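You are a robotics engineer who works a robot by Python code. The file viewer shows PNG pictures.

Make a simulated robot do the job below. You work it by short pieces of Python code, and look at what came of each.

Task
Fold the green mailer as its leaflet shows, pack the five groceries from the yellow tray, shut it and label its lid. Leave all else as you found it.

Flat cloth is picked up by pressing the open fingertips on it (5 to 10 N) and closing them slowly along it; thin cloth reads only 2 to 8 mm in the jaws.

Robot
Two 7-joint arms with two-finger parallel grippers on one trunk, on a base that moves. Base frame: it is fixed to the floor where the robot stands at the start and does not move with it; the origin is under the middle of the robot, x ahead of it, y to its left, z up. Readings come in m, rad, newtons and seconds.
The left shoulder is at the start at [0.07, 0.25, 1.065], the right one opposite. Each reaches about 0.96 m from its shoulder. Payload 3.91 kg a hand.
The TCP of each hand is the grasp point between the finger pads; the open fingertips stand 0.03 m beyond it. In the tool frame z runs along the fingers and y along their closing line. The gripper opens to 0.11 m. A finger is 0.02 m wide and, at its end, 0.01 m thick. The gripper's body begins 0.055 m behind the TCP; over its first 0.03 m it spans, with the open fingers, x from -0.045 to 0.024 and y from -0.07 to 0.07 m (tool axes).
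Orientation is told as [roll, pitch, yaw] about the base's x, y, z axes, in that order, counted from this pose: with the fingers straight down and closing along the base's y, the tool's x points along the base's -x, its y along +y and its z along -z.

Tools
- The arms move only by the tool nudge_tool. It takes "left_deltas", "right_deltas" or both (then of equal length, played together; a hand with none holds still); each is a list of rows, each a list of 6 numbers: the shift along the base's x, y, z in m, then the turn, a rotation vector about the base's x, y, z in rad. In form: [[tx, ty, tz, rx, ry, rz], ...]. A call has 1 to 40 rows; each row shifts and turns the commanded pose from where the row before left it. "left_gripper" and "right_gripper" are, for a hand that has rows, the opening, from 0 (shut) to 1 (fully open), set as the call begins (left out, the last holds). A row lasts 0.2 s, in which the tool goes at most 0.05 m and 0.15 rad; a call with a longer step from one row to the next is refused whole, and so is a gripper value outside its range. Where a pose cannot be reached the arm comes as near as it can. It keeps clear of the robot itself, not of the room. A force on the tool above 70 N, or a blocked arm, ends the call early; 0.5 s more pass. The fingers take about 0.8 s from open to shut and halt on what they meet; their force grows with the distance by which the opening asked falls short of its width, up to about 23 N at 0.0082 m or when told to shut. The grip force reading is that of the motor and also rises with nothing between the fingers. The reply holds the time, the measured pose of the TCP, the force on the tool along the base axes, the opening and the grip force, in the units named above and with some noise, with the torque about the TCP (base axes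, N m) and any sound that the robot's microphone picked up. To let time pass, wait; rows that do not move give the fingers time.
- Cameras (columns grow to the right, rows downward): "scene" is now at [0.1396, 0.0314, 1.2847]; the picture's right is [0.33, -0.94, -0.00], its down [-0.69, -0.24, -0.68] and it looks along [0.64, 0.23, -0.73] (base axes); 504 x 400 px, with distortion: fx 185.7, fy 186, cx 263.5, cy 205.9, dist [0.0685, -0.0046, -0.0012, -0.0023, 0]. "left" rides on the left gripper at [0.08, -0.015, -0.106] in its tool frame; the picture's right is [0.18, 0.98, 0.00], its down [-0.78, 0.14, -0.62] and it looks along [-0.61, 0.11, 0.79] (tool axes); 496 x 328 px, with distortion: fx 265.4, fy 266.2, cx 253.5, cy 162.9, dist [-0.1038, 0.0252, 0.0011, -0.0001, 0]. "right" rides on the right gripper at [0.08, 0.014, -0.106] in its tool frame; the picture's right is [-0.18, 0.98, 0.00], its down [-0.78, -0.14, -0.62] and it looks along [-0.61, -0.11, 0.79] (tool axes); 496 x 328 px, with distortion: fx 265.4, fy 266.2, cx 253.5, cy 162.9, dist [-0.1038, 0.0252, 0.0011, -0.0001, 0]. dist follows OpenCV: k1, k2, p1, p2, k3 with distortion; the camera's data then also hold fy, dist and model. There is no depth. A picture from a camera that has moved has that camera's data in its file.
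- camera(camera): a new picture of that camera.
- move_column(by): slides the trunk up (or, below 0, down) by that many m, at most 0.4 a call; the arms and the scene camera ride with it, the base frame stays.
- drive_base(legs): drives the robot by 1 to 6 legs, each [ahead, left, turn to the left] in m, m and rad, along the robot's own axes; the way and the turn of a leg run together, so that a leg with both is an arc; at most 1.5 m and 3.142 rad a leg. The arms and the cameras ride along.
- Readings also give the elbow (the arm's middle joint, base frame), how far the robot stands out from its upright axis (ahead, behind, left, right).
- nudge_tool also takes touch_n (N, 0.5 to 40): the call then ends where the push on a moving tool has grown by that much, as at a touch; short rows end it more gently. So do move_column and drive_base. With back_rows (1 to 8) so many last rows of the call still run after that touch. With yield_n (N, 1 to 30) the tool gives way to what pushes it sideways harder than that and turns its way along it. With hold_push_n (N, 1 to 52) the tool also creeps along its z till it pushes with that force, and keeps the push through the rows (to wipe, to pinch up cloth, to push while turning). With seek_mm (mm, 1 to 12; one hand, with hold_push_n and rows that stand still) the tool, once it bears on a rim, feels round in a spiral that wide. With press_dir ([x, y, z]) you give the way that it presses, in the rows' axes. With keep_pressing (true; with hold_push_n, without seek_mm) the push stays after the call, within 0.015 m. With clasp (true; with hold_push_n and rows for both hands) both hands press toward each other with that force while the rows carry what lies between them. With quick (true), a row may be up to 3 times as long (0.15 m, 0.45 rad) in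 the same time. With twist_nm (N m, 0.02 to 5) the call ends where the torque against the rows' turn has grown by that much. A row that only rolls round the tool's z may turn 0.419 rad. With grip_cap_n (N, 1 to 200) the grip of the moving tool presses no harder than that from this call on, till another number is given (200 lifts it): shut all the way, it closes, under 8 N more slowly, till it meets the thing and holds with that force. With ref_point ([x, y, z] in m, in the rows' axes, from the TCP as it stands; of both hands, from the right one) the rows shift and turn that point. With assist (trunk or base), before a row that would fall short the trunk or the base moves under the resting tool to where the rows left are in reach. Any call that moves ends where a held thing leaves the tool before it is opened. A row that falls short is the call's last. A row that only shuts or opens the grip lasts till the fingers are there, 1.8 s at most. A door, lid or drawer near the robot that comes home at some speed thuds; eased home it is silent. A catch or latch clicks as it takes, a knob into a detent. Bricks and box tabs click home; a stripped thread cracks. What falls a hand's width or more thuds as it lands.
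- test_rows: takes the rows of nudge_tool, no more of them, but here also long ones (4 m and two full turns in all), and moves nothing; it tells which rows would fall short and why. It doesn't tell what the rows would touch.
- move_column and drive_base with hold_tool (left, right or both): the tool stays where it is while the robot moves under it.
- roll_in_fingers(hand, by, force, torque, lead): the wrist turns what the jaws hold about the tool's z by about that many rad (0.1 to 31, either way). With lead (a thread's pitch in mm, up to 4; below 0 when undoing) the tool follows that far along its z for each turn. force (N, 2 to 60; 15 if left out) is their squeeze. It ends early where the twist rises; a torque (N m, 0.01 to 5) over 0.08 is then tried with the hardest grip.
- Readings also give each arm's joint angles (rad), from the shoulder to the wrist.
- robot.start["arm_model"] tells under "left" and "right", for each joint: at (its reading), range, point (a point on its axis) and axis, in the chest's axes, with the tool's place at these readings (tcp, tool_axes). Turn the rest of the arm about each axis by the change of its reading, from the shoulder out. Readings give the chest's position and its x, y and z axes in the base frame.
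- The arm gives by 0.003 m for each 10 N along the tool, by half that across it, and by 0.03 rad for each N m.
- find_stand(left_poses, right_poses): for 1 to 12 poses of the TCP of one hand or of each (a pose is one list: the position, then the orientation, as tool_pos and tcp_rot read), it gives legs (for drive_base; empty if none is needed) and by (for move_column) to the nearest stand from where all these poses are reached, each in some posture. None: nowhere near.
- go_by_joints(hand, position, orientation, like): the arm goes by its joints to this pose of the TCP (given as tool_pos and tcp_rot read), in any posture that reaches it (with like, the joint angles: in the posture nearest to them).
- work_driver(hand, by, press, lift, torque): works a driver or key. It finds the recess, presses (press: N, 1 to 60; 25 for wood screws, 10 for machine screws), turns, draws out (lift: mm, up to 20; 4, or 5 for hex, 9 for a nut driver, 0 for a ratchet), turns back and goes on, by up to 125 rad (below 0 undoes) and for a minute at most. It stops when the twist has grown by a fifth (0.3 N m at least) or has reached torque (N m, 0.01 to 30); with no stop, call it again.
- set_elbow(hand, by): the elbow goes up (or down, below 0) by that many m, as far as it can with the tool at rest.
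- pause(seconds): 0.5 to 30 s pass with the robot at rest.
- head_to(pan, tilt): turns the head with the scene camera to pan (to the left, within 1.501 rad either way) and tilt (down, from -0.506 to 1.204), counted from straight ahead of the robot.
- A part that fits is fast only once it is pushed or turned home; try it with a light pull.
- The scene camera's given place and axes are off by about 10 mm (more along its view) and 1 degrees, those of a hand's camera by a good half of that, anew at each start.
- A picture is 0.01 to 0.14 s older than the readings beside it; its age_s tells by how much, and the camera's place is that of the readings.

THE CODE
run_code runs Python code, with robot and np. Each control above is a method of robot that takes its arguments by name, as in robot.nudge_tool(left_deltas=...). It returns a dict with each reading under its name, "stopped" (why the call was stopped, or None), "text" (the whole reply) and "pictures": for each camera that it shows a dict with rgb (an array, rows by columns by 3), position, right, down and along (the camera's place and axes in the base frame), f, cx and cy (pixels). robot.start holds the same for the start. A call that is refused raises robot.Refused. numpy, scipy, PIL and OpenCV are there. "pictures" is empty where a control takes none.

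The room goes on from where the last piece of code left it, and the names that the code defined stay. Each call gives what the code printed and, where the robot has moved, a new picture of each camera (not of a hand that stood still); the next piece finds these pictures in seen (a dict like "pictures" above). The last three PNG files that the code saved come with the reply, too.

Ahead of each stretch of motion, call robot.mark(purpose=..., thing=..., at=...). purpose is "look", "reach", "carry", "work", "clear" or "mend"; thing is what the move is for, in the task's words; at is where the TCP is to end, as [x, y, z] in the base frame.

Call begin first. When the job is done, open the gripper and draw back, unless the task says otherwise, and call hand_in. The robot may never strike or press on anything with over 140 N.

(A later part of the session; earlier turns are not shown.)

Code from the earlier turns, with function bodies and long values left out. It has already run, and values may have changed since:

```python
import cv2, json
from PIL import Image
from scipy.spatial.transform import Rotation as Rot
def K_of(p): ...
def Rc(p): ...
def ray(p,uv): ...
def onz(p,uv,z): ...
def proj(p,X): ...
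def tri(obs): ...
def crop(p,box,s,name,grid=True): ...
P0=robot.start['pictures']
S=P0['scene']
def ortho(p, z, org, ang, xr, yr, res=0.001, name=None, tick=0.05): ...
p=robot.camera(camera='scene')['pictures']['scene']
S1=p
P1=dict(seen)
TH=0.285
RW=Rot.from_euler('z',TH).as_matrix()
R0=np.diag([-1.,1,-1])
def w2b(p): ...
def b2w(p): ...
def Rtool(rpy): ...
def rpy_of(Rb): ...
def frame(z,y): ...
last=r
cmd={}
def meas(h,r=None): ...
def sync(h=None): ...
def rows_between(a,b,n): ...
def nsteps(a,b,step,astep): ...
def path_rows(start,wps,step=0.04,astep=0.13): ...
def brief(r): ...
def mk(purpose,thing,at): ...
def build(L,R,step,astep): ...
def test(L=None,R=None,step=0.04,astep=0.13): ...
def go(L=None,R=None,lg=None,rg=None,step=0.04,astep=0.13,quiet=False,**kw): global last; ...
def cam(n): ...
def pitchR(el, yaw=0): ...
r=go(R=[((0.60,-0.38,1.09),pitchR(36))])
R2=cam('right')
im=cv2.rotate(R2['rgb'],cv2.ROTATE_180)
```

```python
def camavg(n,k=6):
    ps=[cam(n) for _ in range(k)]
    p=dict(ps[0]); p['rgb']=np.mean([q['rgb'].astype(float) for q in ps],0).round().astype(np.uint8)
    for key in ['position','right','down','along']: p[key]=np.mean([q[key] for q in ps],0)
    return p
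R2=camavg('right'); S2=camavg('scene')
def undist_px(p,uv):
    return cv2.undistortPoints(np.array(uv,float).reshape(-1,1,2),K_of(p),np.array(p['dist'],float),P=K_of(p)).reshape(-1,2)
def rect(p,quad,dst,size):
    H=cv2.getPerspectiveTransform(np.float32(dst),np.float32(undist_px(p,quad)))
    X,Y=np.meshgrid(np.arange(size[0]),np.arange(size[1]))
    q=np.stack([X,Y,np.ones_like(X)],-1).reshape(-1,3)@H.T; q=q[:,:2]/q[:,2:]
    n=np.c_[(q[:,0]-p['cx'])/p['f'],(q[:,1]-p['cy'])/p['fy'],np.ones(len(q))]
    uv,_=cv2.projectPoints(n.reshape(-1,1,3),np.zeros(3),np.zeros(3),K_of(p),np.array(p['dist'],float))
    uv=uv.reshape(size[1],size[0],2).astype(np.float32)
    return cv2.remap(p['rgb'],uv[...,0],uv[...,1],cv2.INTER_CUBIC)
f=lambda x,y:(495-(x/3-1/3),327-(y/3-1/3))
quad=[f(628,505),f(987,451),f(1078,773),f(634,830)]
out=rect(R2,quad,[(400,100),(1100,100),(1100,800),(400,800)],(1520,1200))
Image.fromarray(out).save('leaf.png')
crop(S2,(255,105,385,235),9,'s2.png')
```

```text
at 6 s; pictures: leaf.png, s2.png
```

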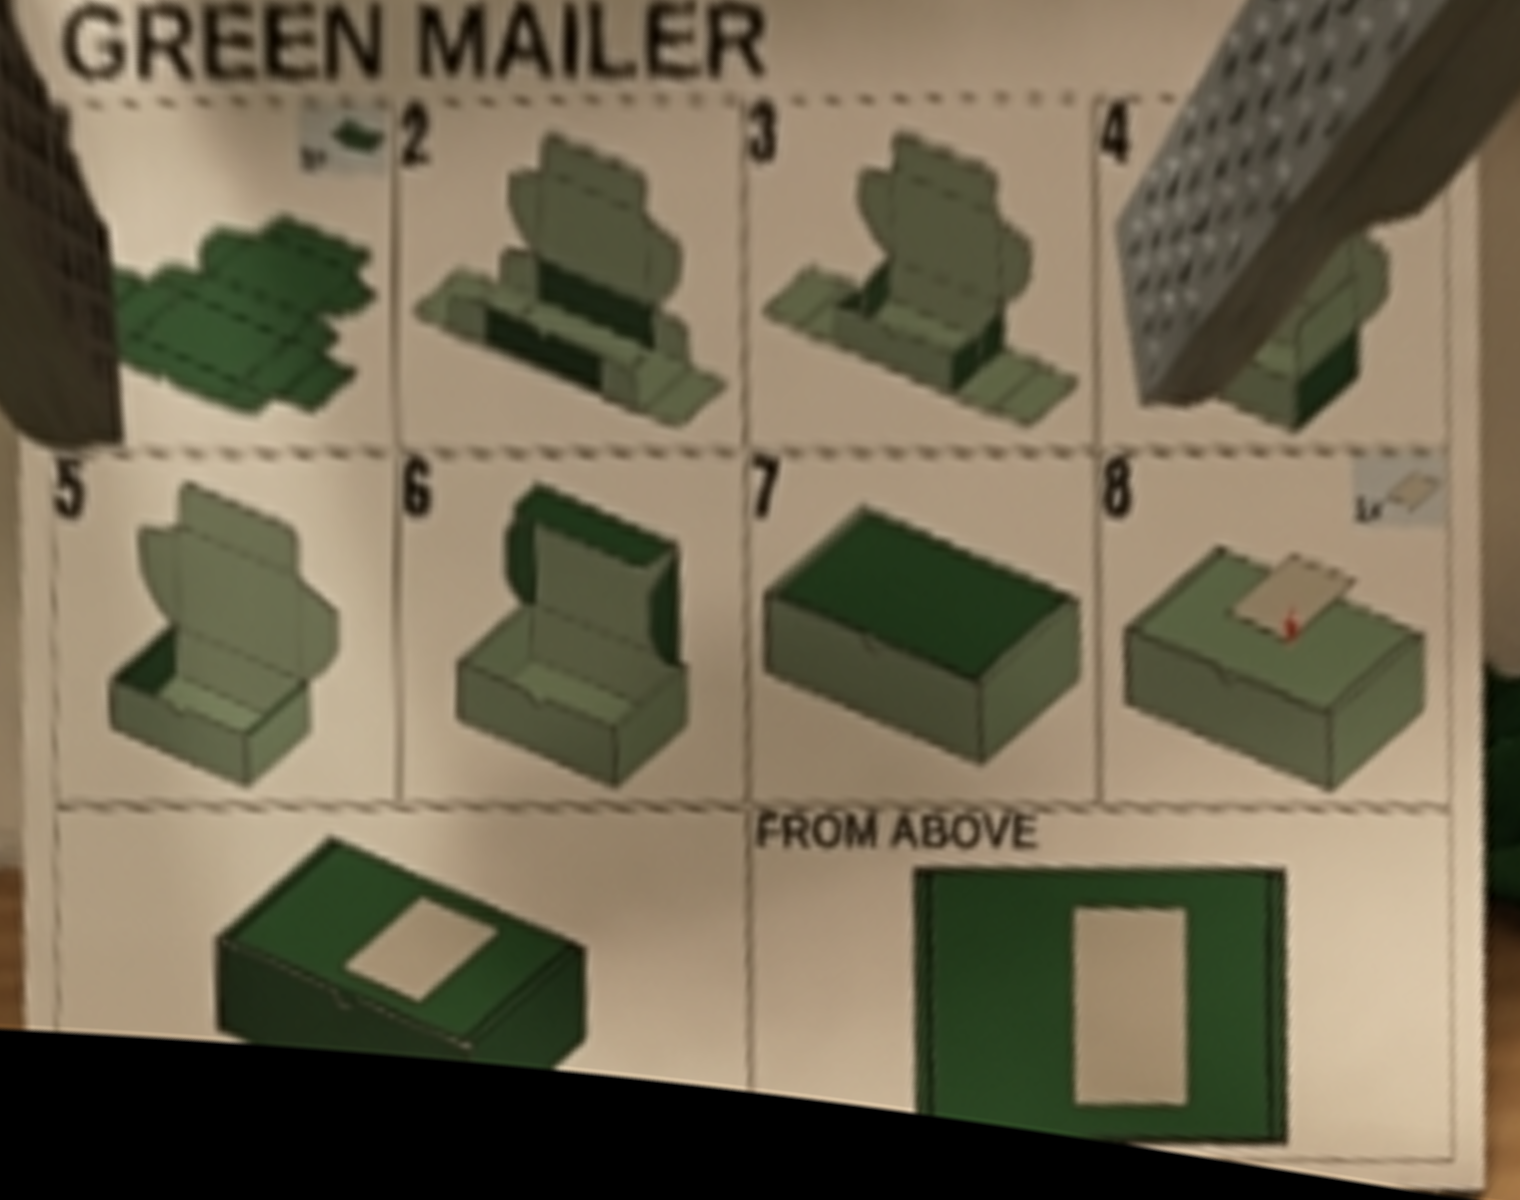

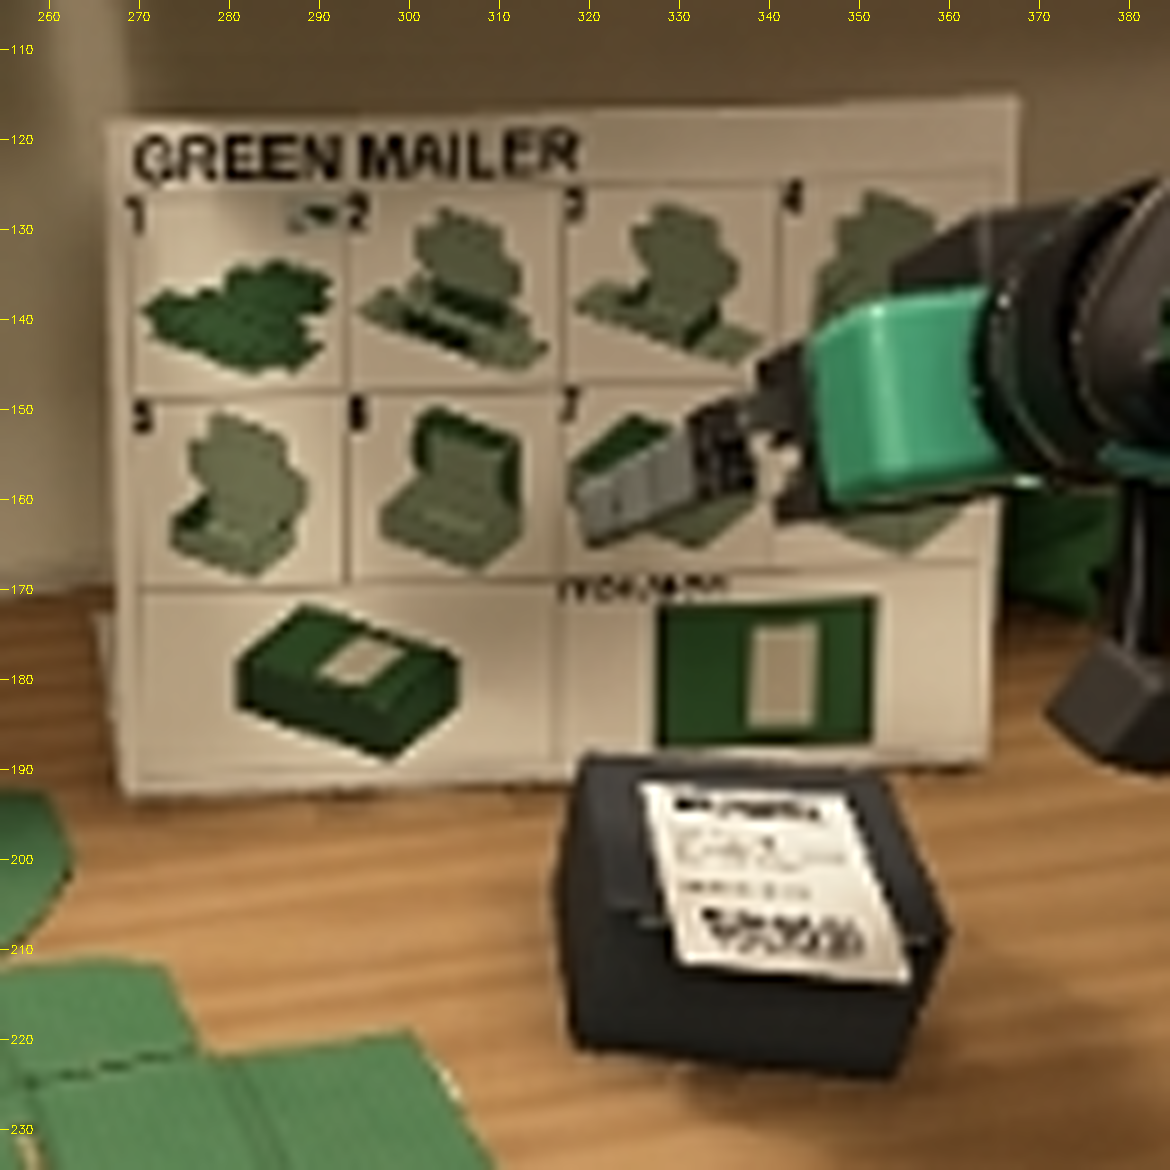

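```python
ortho(S2,0.872,(0,0),TH,(0.34,1.02),(-0.36,0.36),res=0.0006,name='o1.png')
ortho(P1['right'],0.872,(0,0),TH,(0.34,0.8),(-0.4,0.32),res=0.0005,name='o2.png')
ortho(P1['left'],0.872,(0,0),TH,(0.34,0.8),(0.0,0.72),res=0.0005,name='o3.png');
```

```text
at 6 s; pictures: o1.png, o2.png, o3.png
```

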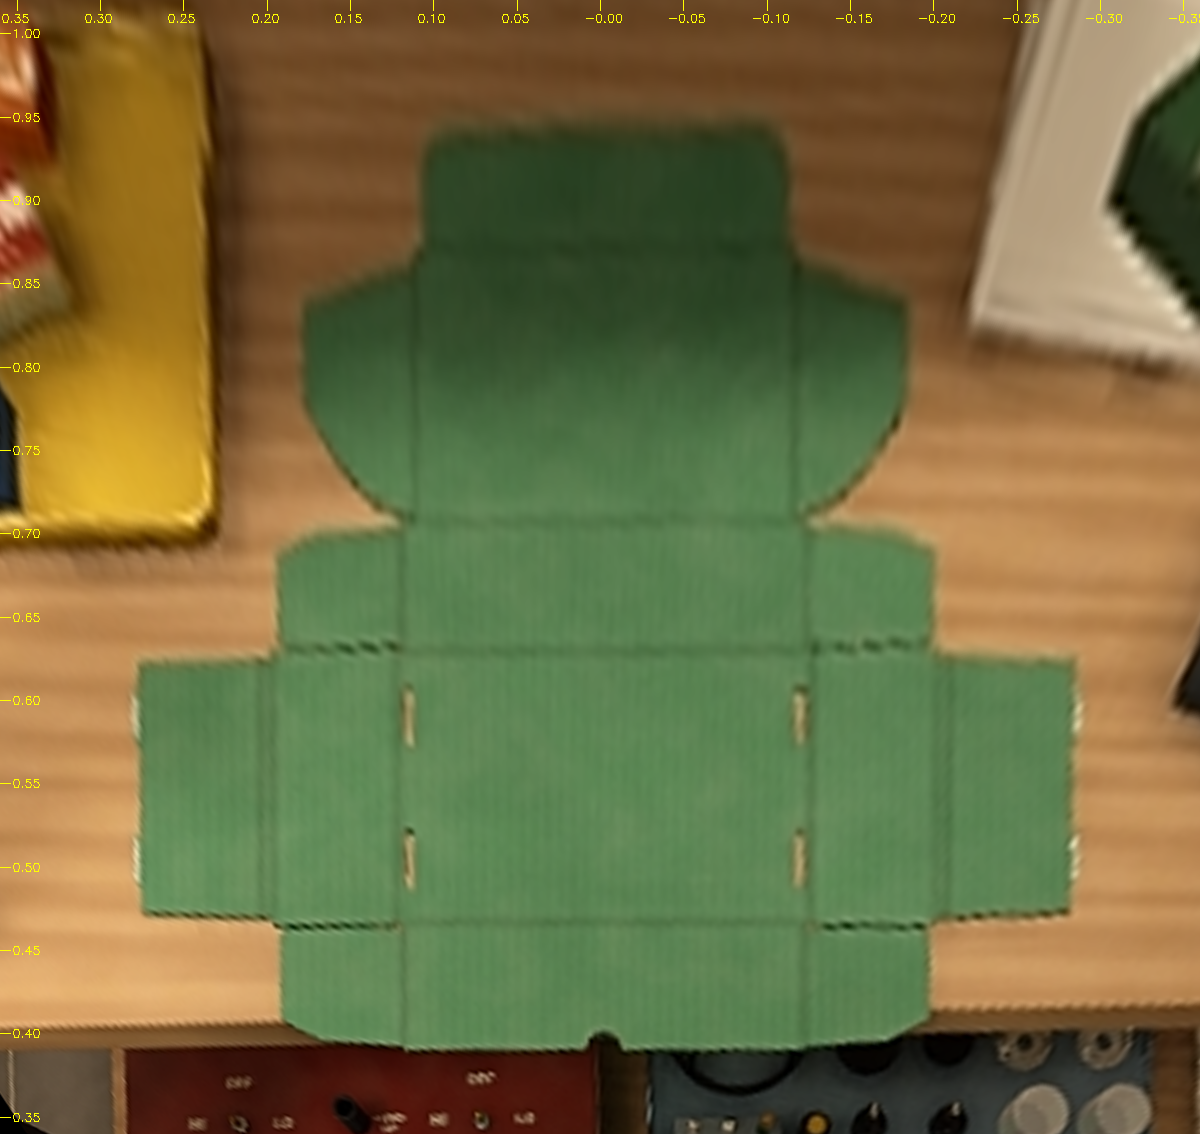

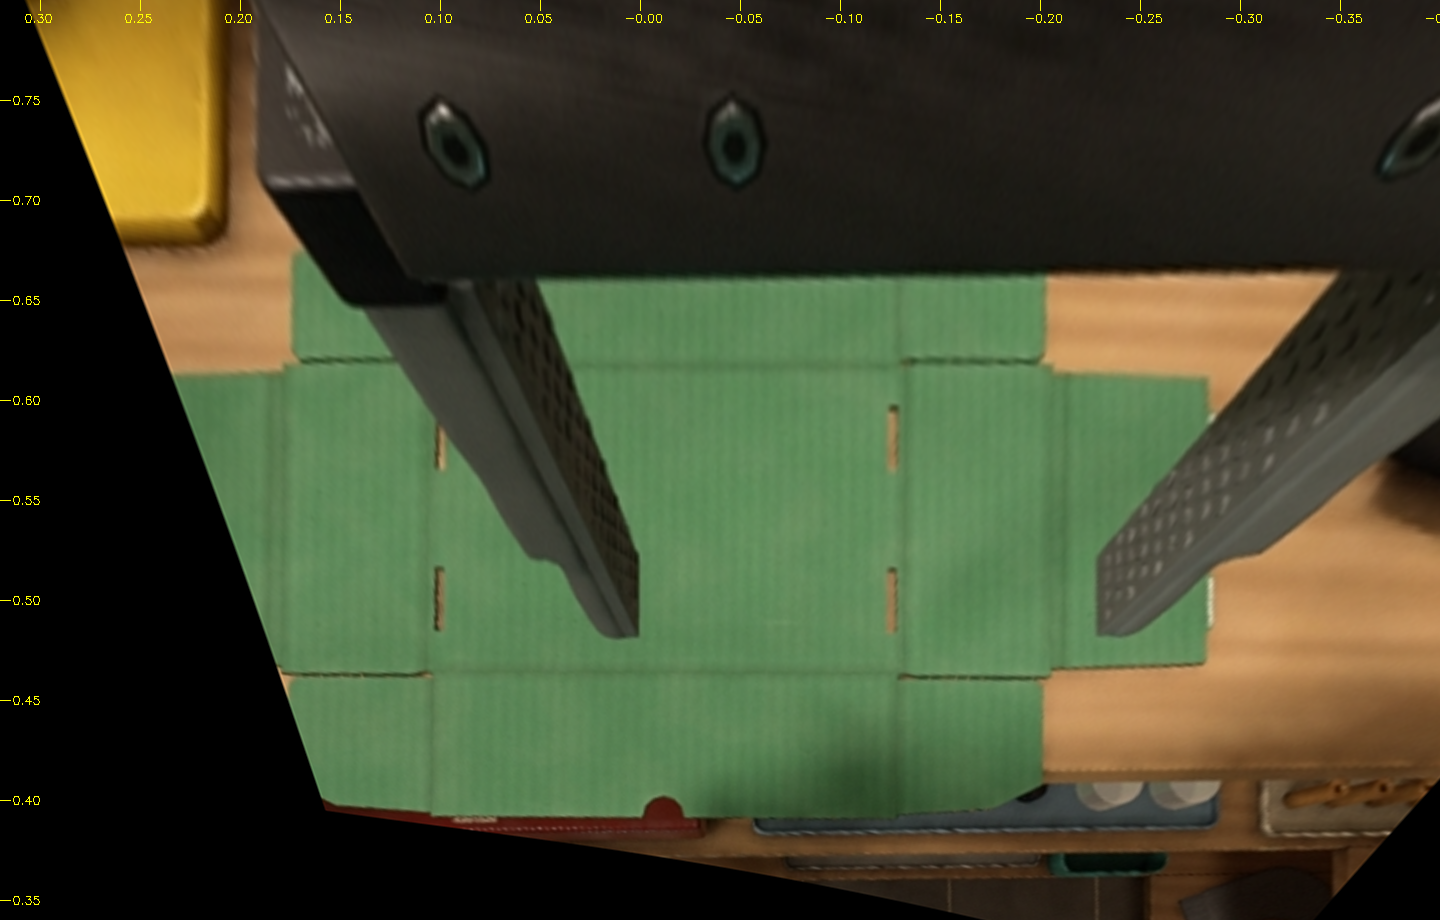

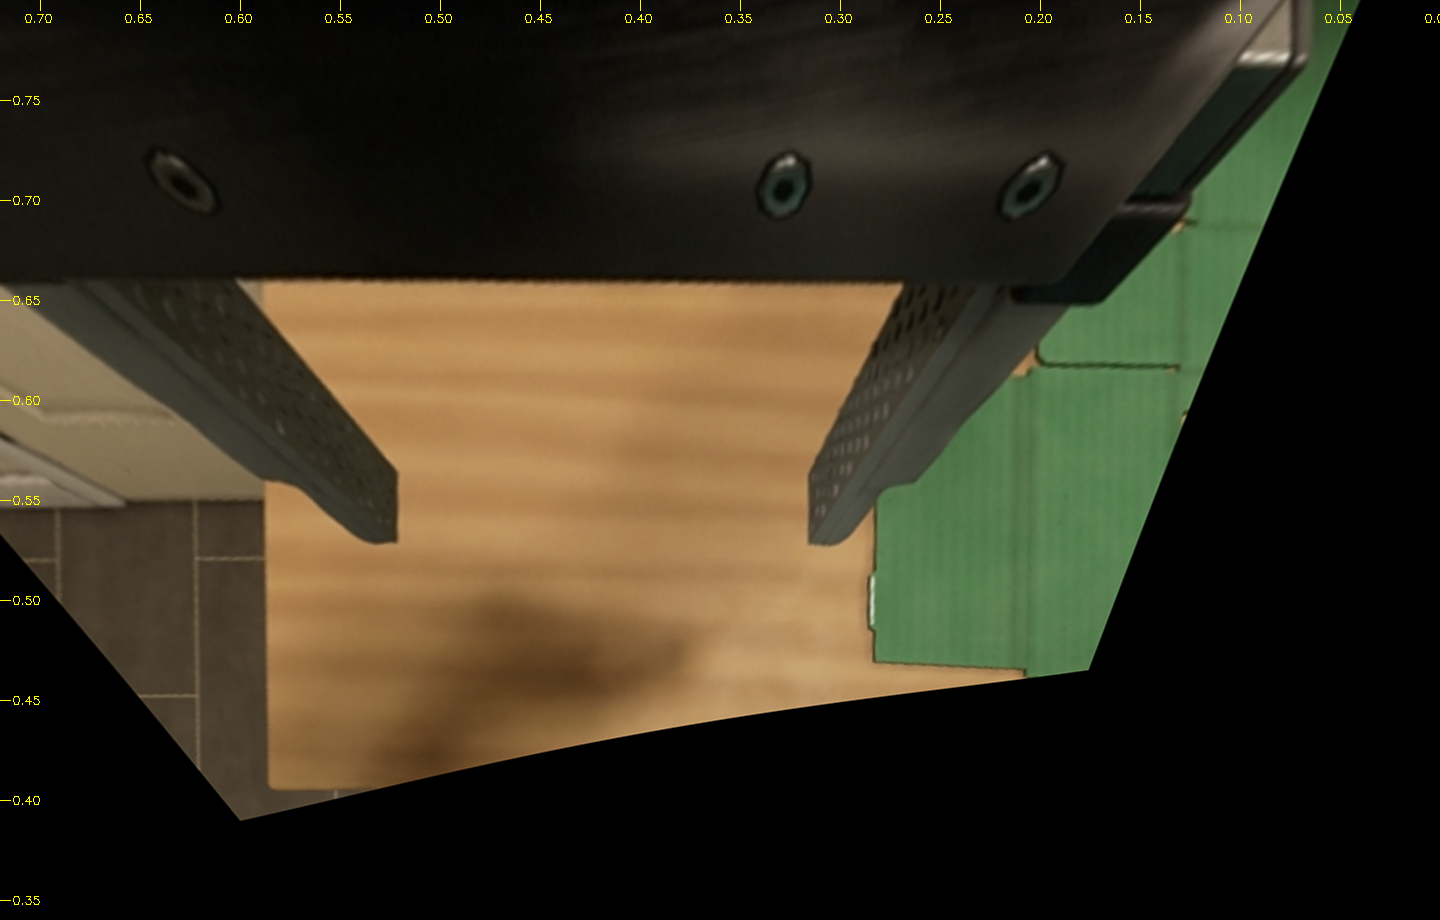

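```python
def draw(p,box,s,name,pts=(),lines=(),grid=True):
    im=p['rgb'];x0,y0,x1,y1=box
    crop(p,box,s,name,grid); c=np.array(Image.open(name)).copy()
    T=lambda uv:(int(round((uv[0]-x0+.5)*s*16)),int(round((uv[1]-y0+.5)*s*16)))
    for uv in pts: cv2.circle(c,T(uv),40,(255,0,0),1,cv2.LINE_AA,4)
    for l in lines:
        col=(255,0,255)
        if isinstance(l,tuple): l,col=l
        for a,b in zip(l[:-1],l[1:]):
            if max(abs(a).max(),abs(b).max())<1500: cv2.line(c,T(a),T(b),col,1,cv2.LINE_AA,4)
    Image.fromarray(c).save(name)
def toolpts(r,h,P): return np.array(r[h+'_tool_pos'])+np.array(P)@Rtool(r[h+'_tcp_rot']).T
tips=[(sx*0.01,sy*0.055,0.03) for sx in(1,-1) for sy in (1,-1)]+[(sx*0.01,sy*0.065,0.03) for sx in(1,-1) for sy in (1,-1)]
for h,n in (('left','a.png'),('right','b.png')):
    uv=proj(P0[h],toolpts(robot.start,h,tips)); print(uv.round(1))
    draw(P0[h],(90,70,410,230),5,n,pts=uv)
    # nominal mount
    Rt=Rtool(robot.start[h+'_tcp_rot']);print((P0[h]['position']-robot.start[h+'_tool_pos'])@Rt,(Rt.T@Rc(P0[h])).T.round(4))
uv=np.r_[proj(S,toolpts(robot.start,'left',tips)),proj(S,toolpts(robot.start,'right',tips))]
draw(S,(130,110,460,250),4.5,'c.png',pts=uv)
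```

```text
[[346.7 126.8]
 [157.7  96.1]
 [334.9 153.6]
 [158.7 127.1]
 [362.  129.6]
 [139.6  93.5]
 [349.3 155.9]
 [142.  124.7]]
[ 0.07781892 -0.01332791 -0.10560896] [[ 1.767e-01  9.843e-01  9.000e-04]
 [-7.752e-01  1.398e-01 -6.160e-01]
 [-6.064e-01  1.082e-01  7.878e-01]]
[[346.5 100.3]
 [160.7 130.6]
 [345.6 130.5]
 [172.4 156.7]
 [364.2  97.7]
 [145.6 133.2]
 [362.1 128.2]
 [158.2 159. ]]
[ 0.08070666  0.01458673 -0.10664873] [[-0.1781  0.984  -0.0013]
 [-0.7752 -0.1411 -0.6158]
 [-0.6062 -0.1087  0.7879]]
at 6 s; pictures: a.png, b.png, c.png
```

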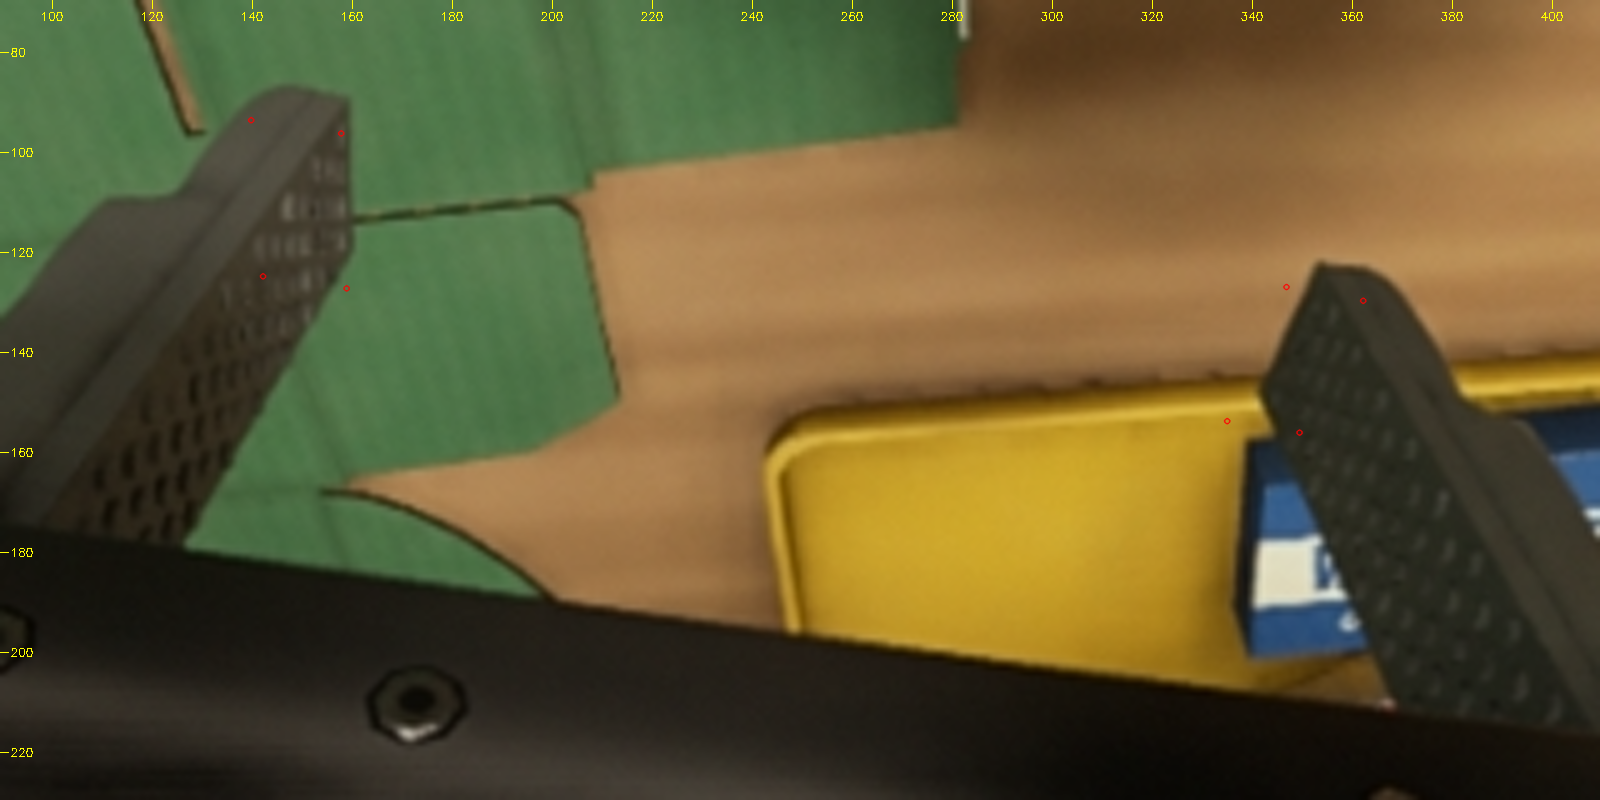

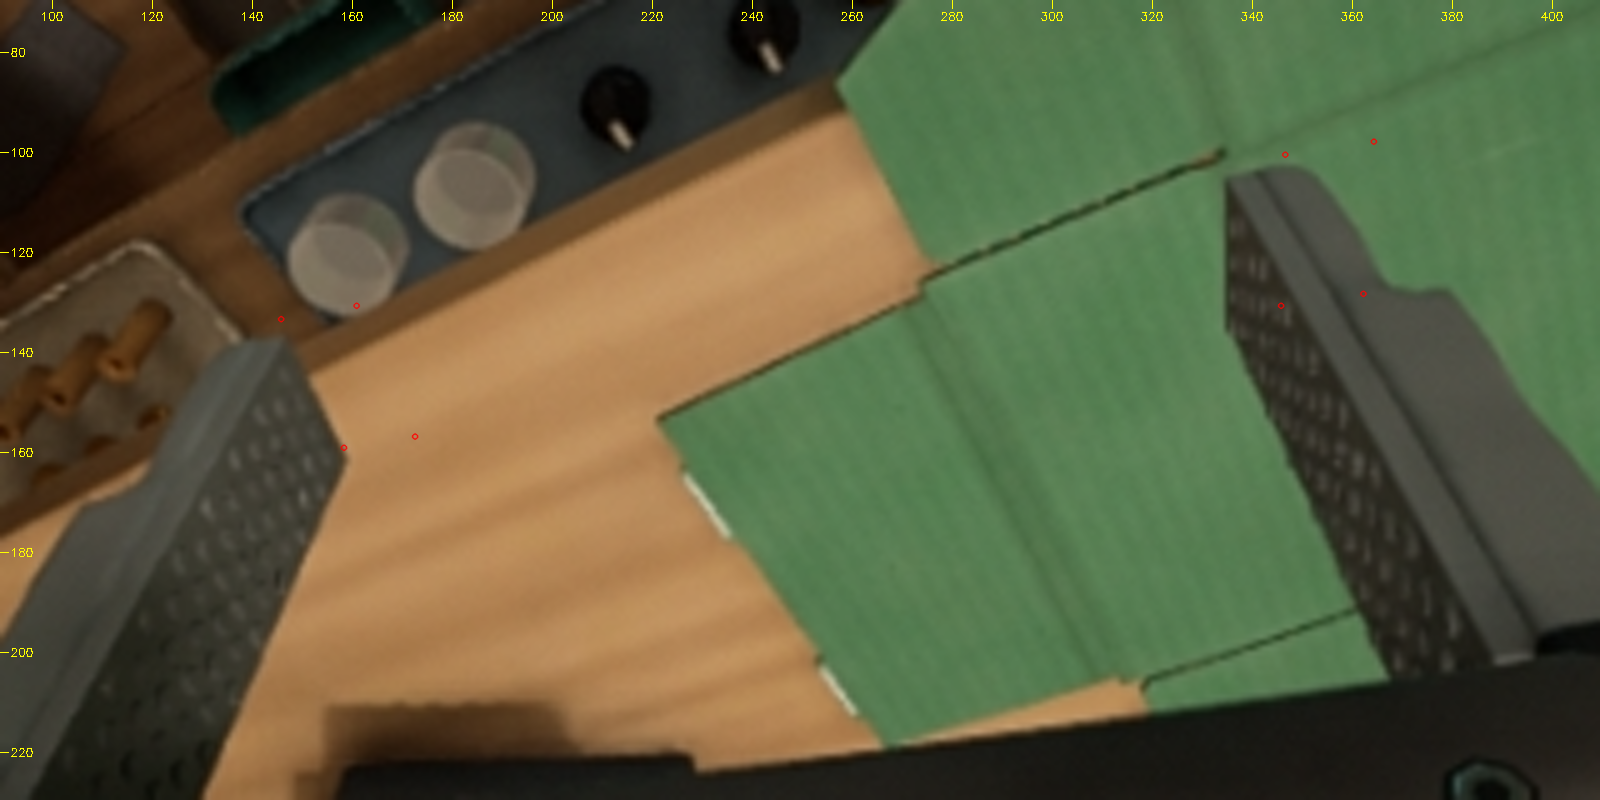

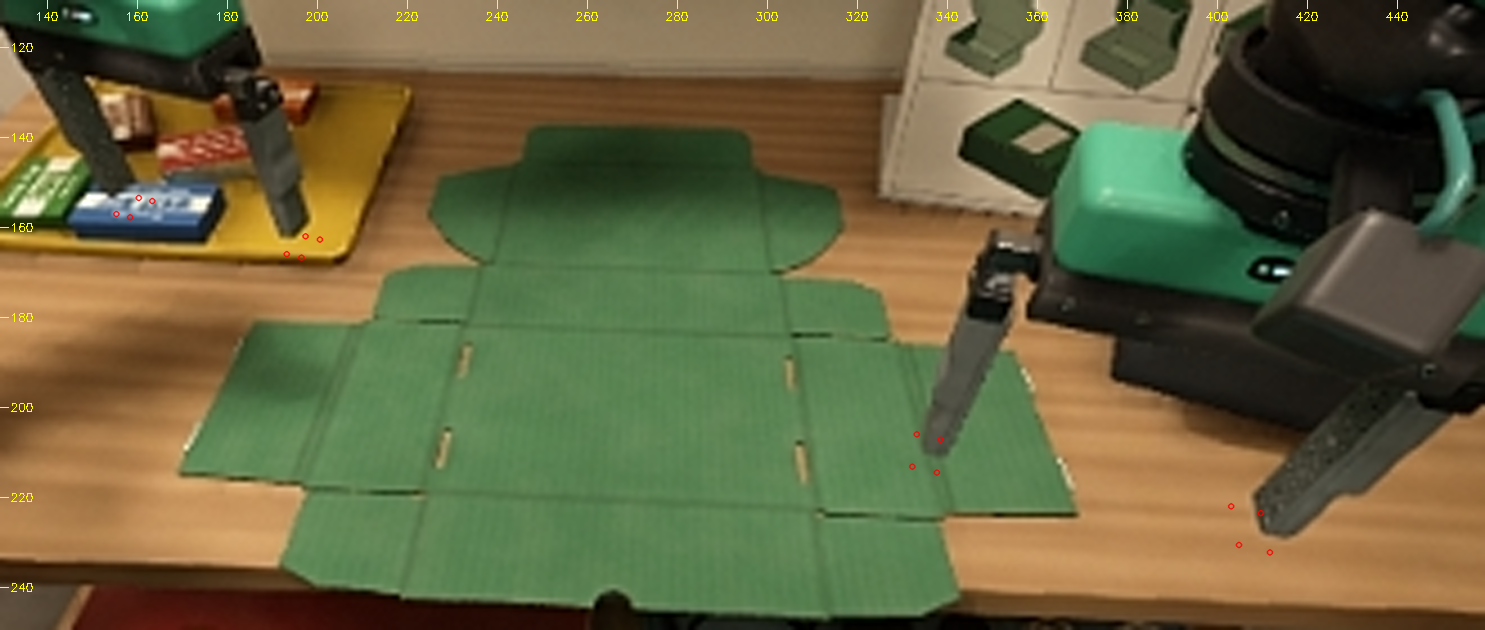

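```python
from scipy.optimize import least_squares
from scipy.ndimage import map_coordinates, gaussian_filter1d
MC={'scene':np.zeros(6),'left':np.zeros(6),'right':np.zeros(6)}
def cor(p,n,m=None):
    m=MC[n] if m is None else m
    R=Rc(p);q=dict(p);R2_=R@Rot.from_rotvec(m[3:]).as_matrix()
    q['position']=np.array(p['position'])+R@m[:3];q['right'],q['down'],q['along']=R2_.T
    return q
MOUNT={'left':(np.array([0.08,-0.0145,-0.106]),np.array([[0.1767,0.9843,0.0],[-0.7752,0.1398,-0.616],[-0.6064,0.1082,0.7878]]).T),
       'right':(np.array([0.08,0.0143,-0.106]),np.array([[-0.1775,0.984,0.0],[-0.7752,-0.1405,-0.6158],[-0.6062,-0.1087,0.7879]]).T)}
def mountcam(h):
    q=dict(P0[h]);U,_,Vt=np.linalg.svd(MOUNT[h][1]);q['position']=MOUNT[h][0];q['right'],q['down'],q['along']=(U@Vt).T;return q
tipobs={'left':[((.01,.055,.03),(353.5,122)),((.01,-.055,.03),(159.7,89)),((-.01,.055,.03),(341.7,147.5)),((-.01,-.055,.03),(160,120))],
 'right':[((.01,.055,.03),(335,105)),((.01,-.055,.03),(146,137)),((-.01,.055,.03),(335,135)),((-.01,-.055,.03),(159,161.5))]}
bolt={'left':[(86,197.8),(173,210),(370.3,233.8),(436.8,240.3)],'right':[(63.7,264.2),(125,259.2),(306,239.5),(388,229)]}
scobs=[(toolpts(robot.start,'left',[(.01,-.06,.03)])[0],(194.3,161.7)),(toolpts(robot.start,'right',[(.01,.06,.03)])[0],(337.3,210.7)),(toolpts(robot.start,'right',[(.01,-.06,.03)])[0],(414.5,228.5))]
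views=[('scene',S),('scene',S2),('right',P0['right']),('right',P1['right']),('left',P0['left']),('left',P1['left'])]
# rough picks, (view, model point name, ortho px)
def o2px(p,px,top,left,res,z=0.872): return proj(p,w2b([top-px[1]*res,left-px[0]*res,z]))[0]
picks=[]
for nm,px in {'sNR0':(892,633),'sNR1':(892,568),'sFR0':(893,471),'sFR1':(893,405),'sNL0':(439,631),'sNL1':(439,567),'sFL0':(441,469),'iRn':(1205,662),'iRf':(1207,378),'notch':(663,797)}.items(): picks.append((3,nm,o2px(P1['right'],px,0.8,0.32,0.0005)))
for nm,px in {'sNR0':(800,888),'sNR1':(800,829),'sFR0':(800,745),'sFR1':(800,686),'sNL0':(409,889),'sNL1':(409,829),'sFL0':(409,746),'sFL1':(408,685),'iRn':(1071,911),'iRf':(1076,658),'iLn':(143,912),'iLf':(139,662),'notch':(603,1031)}.items(): picks.append((1,nm,o2px(S2,px,1.02,0.36,0.0006)))
picks.append((5,'iLn',o2px(P1['left'],(874,661),0.8,0.72,0.0005)))
for nm,uv in {'iLf':(281.3,94.7),'sFL1':(128.7,96.2),'sFL0':(117.5,66.3),'sNL1':(97.5,12)}.items(): picks.append((4,nm,np.array(uv)))
for nm,uv in {'iRn':(221.2,153.4)}.items(): picks.append((2,nm,np.array(uv)))
for nm,uv in {'iRn':(368.8,223.5),'iRf':(354.7,187.7),'iLn':(169.3,214.4),'iLf':(186,181),'notch':(265.8,240.8),'sFL1':(233.8,185.6),'sFL0':(232,193.3),'sNL1':(229,204.7),'sNL0':(227,213.6),'sFR1':(304.7,188.4),'sFR0':(305.4,196.2),'sNR1':(307,207.5),'sNR0':(308.2,217)}.items(): picks.append((0,nm,np.array(uv)))
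def mp(g):
    u0,v0,yaw,z,sy,s0,s1,iy,ix,nx,dzl,dzr=g
    d={'notch':(-nx,0,0)}
    for s,sg in(('L',1),('R',-1)):
        d['sN%s0'%s]=(-s1,sg*sy,0);d['sN%s1'%s]=(-s0,sg*sy,0);d['sF%s0'%s]=(s0,sg*sy,0);d['sF%s1'%s]=(s1,sg*sy,0)
        dz=dzl if sg>0 else dzr
        d['i%sn'%s]=(-ix,sg*iy,dz);d['i%sf'%s]=(ix,sg*iy,dz)
    Rz=Rot.from_euler('z',yaw).as_matrix()
    return {k:w2b(Rz@np.array(v)+[u0,v0,z]) for k,v in d.items()}
def res(x):
    m={'scene':x[0:6],'left':x[6:12],'right':x[12:18]};g=x[18:30];b=x[30:35];nv=x[35:].reshape(-1,3);D=mp(g);o=[]
    for vi,nm,uv in picks:
        n,p=views[vi];o+=list((proj(cor(p,n,m[n]),D[nm]-nv[vi])[0]-uv)/0.5)
    for h in('left','right'):
        q=cor(mountcam(h),h,m[h])
        for X,uv in tipobs[h]: o+=list((proj(q,[X[0]*b[4],X[1],X[2]])[0]-uv)/0.7)
        for y,uv in zip([-b[3],-b[2],b[2],b[3]],bolt[h]): o+=list((proj(q,[b[0],y,b[1]])[0]-uv)/0.7)
    for X,uv in scobs: o+=list((proj(cor(S,'scene',m['scene']),X)[0]-uv)/1.0)
    o+=list(x[0:3]/0.008)+list(x[3:6]/0.015)+list(x[6:9]/0.005)+list(x[9:12]/0.009)+list(x[12:15]/0.005)+list(x[15:18]/0.009)+list(nv.ravel()/0.0012)
    return np.array(o)
x0=np.r_[np.zeros(18),[0.55,0,0,0.86,0.118,0.025,0.06,0.28,0.076,0.148,0,0],[0.024,-0.055,0.03,0.06,1],np.zeros(3*len(views))]
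sol=least_squares(res,x0,x_scale=0.01);x=sol.x
sd=np.sqrt(np.diag(np.linalg.inv(sol.jac.T@sol.jac)))
np.set_printoptions(suppress=True,precision=4,linewidth=160)
print(x[:18].reshape(3,6));print(x[18:30]);print(sd[18:30]);print(x[30:35]);print(x[35:].reshape(-1,3));print(np.sqrt(np.mean(sol.fun**2)),sol.fun.round(1))
MC={'scene':x[0:6],'left':x[6:12],'right':x[12:18]}
```

```text
[[-0.0024 -0.0018  0.0117 -0.0216  0.0033  0.0057]
 [-0.0012  0.0047  0.0066  0.0013 -0.0038 -0.0029]
 [ 0.0071 -0.0038  0.0022 -0.0022  0.004   0.007 ]]
[ 0.5493 -0.0021 -0.0109  0.8594  0.1173  0.0252  0.0589  0.2788  0.0731  0.1444  0.0005 -0.0003]
[0.0011 0.0008 0.0022 0.0013 0.0004 0.0002 0.0004 0.0008 0.0004 0.0007 0.0012 0.0009]
[ 0.0231 -0.0622  0.0248  0.0453  0.9501]
[[ 0.0002 -0.0008  0.0001]
 [ 0.0002 -0.0002 -0.0003]
 [ 0.0007  0.0002  0.0004]
 [ 0.0003  0.0002  0.0002]
 [-0.0011  0.0006 -0.0003]
 [-0.0003 -0.     -0.0001]]
0.47628817979651406 [ 0.5 -0.   0.1  0.1  0.4  0.3 -0.1 -0.2  0.1 -0.  -0.5  0.6  0.4 -0.3 -0.4  0.1 -0.3 -0.4 -0.1  0.  -0.3 -0.3  0.1  0.2  0.2 -0.4  0.5 -0.   0.2 -0.7 -0.
  0.5  0.  -0.3  0.3  0.6 -0.5  0.1 -0.2  0.8 -0.4 -0.4  0.1  0.4  0.2 -0.   0.  -0.1 -0.3  0.1  0.7  1.2 -0.2 -0.8  0.  -0.6  0.1  0.3  0.3  0.5 -0.4 -0.6
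 -0.3  0.3  0.9 -0.2  0.  -0.  -0.3  0.7 -0.1 -0.6  0.2 -0.1 -0.  -0.7 -0.2  0.5  0.3 -0.5  0.2  0.9  0.1 -0.3  0.1 -0.4 -0.5  0.2 -0.2  1.1  0.3 -0.   0.
  0.3 -0.   0.3 -0.1 -0.5  0.1 -0.3 -0.3  0.2  0.7 -0.2 -0.3 -1.1 -0.2  0.3 -0.  -0.3 -0.1 -0.2  0.1  0.7  0.  -0.1 -1.6  0.3  0.6 -0.2 -0.6 -0.3 -0.3 -0.2
  1.5 -1.4  0.2  0.4 -0.2  0.9  1.3  0.1 -0.4 -0.3  1.4 -0.8  0.4 -0.2  0.4  0.8  0.2 -0.7  0.   0.2 -0.1 -0.3  0.6  0.2  0.3  0.2  0.2  0.2 -0.9  0.5 -0.2
 -0.2 -0.  -0.1]
at 6 s; pictures: none, as the robot has not moved
```

```python
org=w2b([0.5493,-0.0021,0])[:2];ang=TH-0.0109
ortho(cor(S2,'scene'),0.8594,org,ang,(-0.2,0.42),(-0.32,0.32),res=0.0005,name='o1.png',tick=0.02)
ortho(cor(P1['right'],'right'),0.8594,org,ang,(-0.18,0.14),(-0.30,0.14),res=0.0003,name='o2.png',tick=0.02)
ortho(cor(P0['left'],'left'),0.8594,org,ang,(-0.1,0.26),(-0.0,0.44),res=0.0003,name='o3.png',tick=0.02);
```

```text
at 6 s; pictures: o1.png, o2.png, o3.png
```

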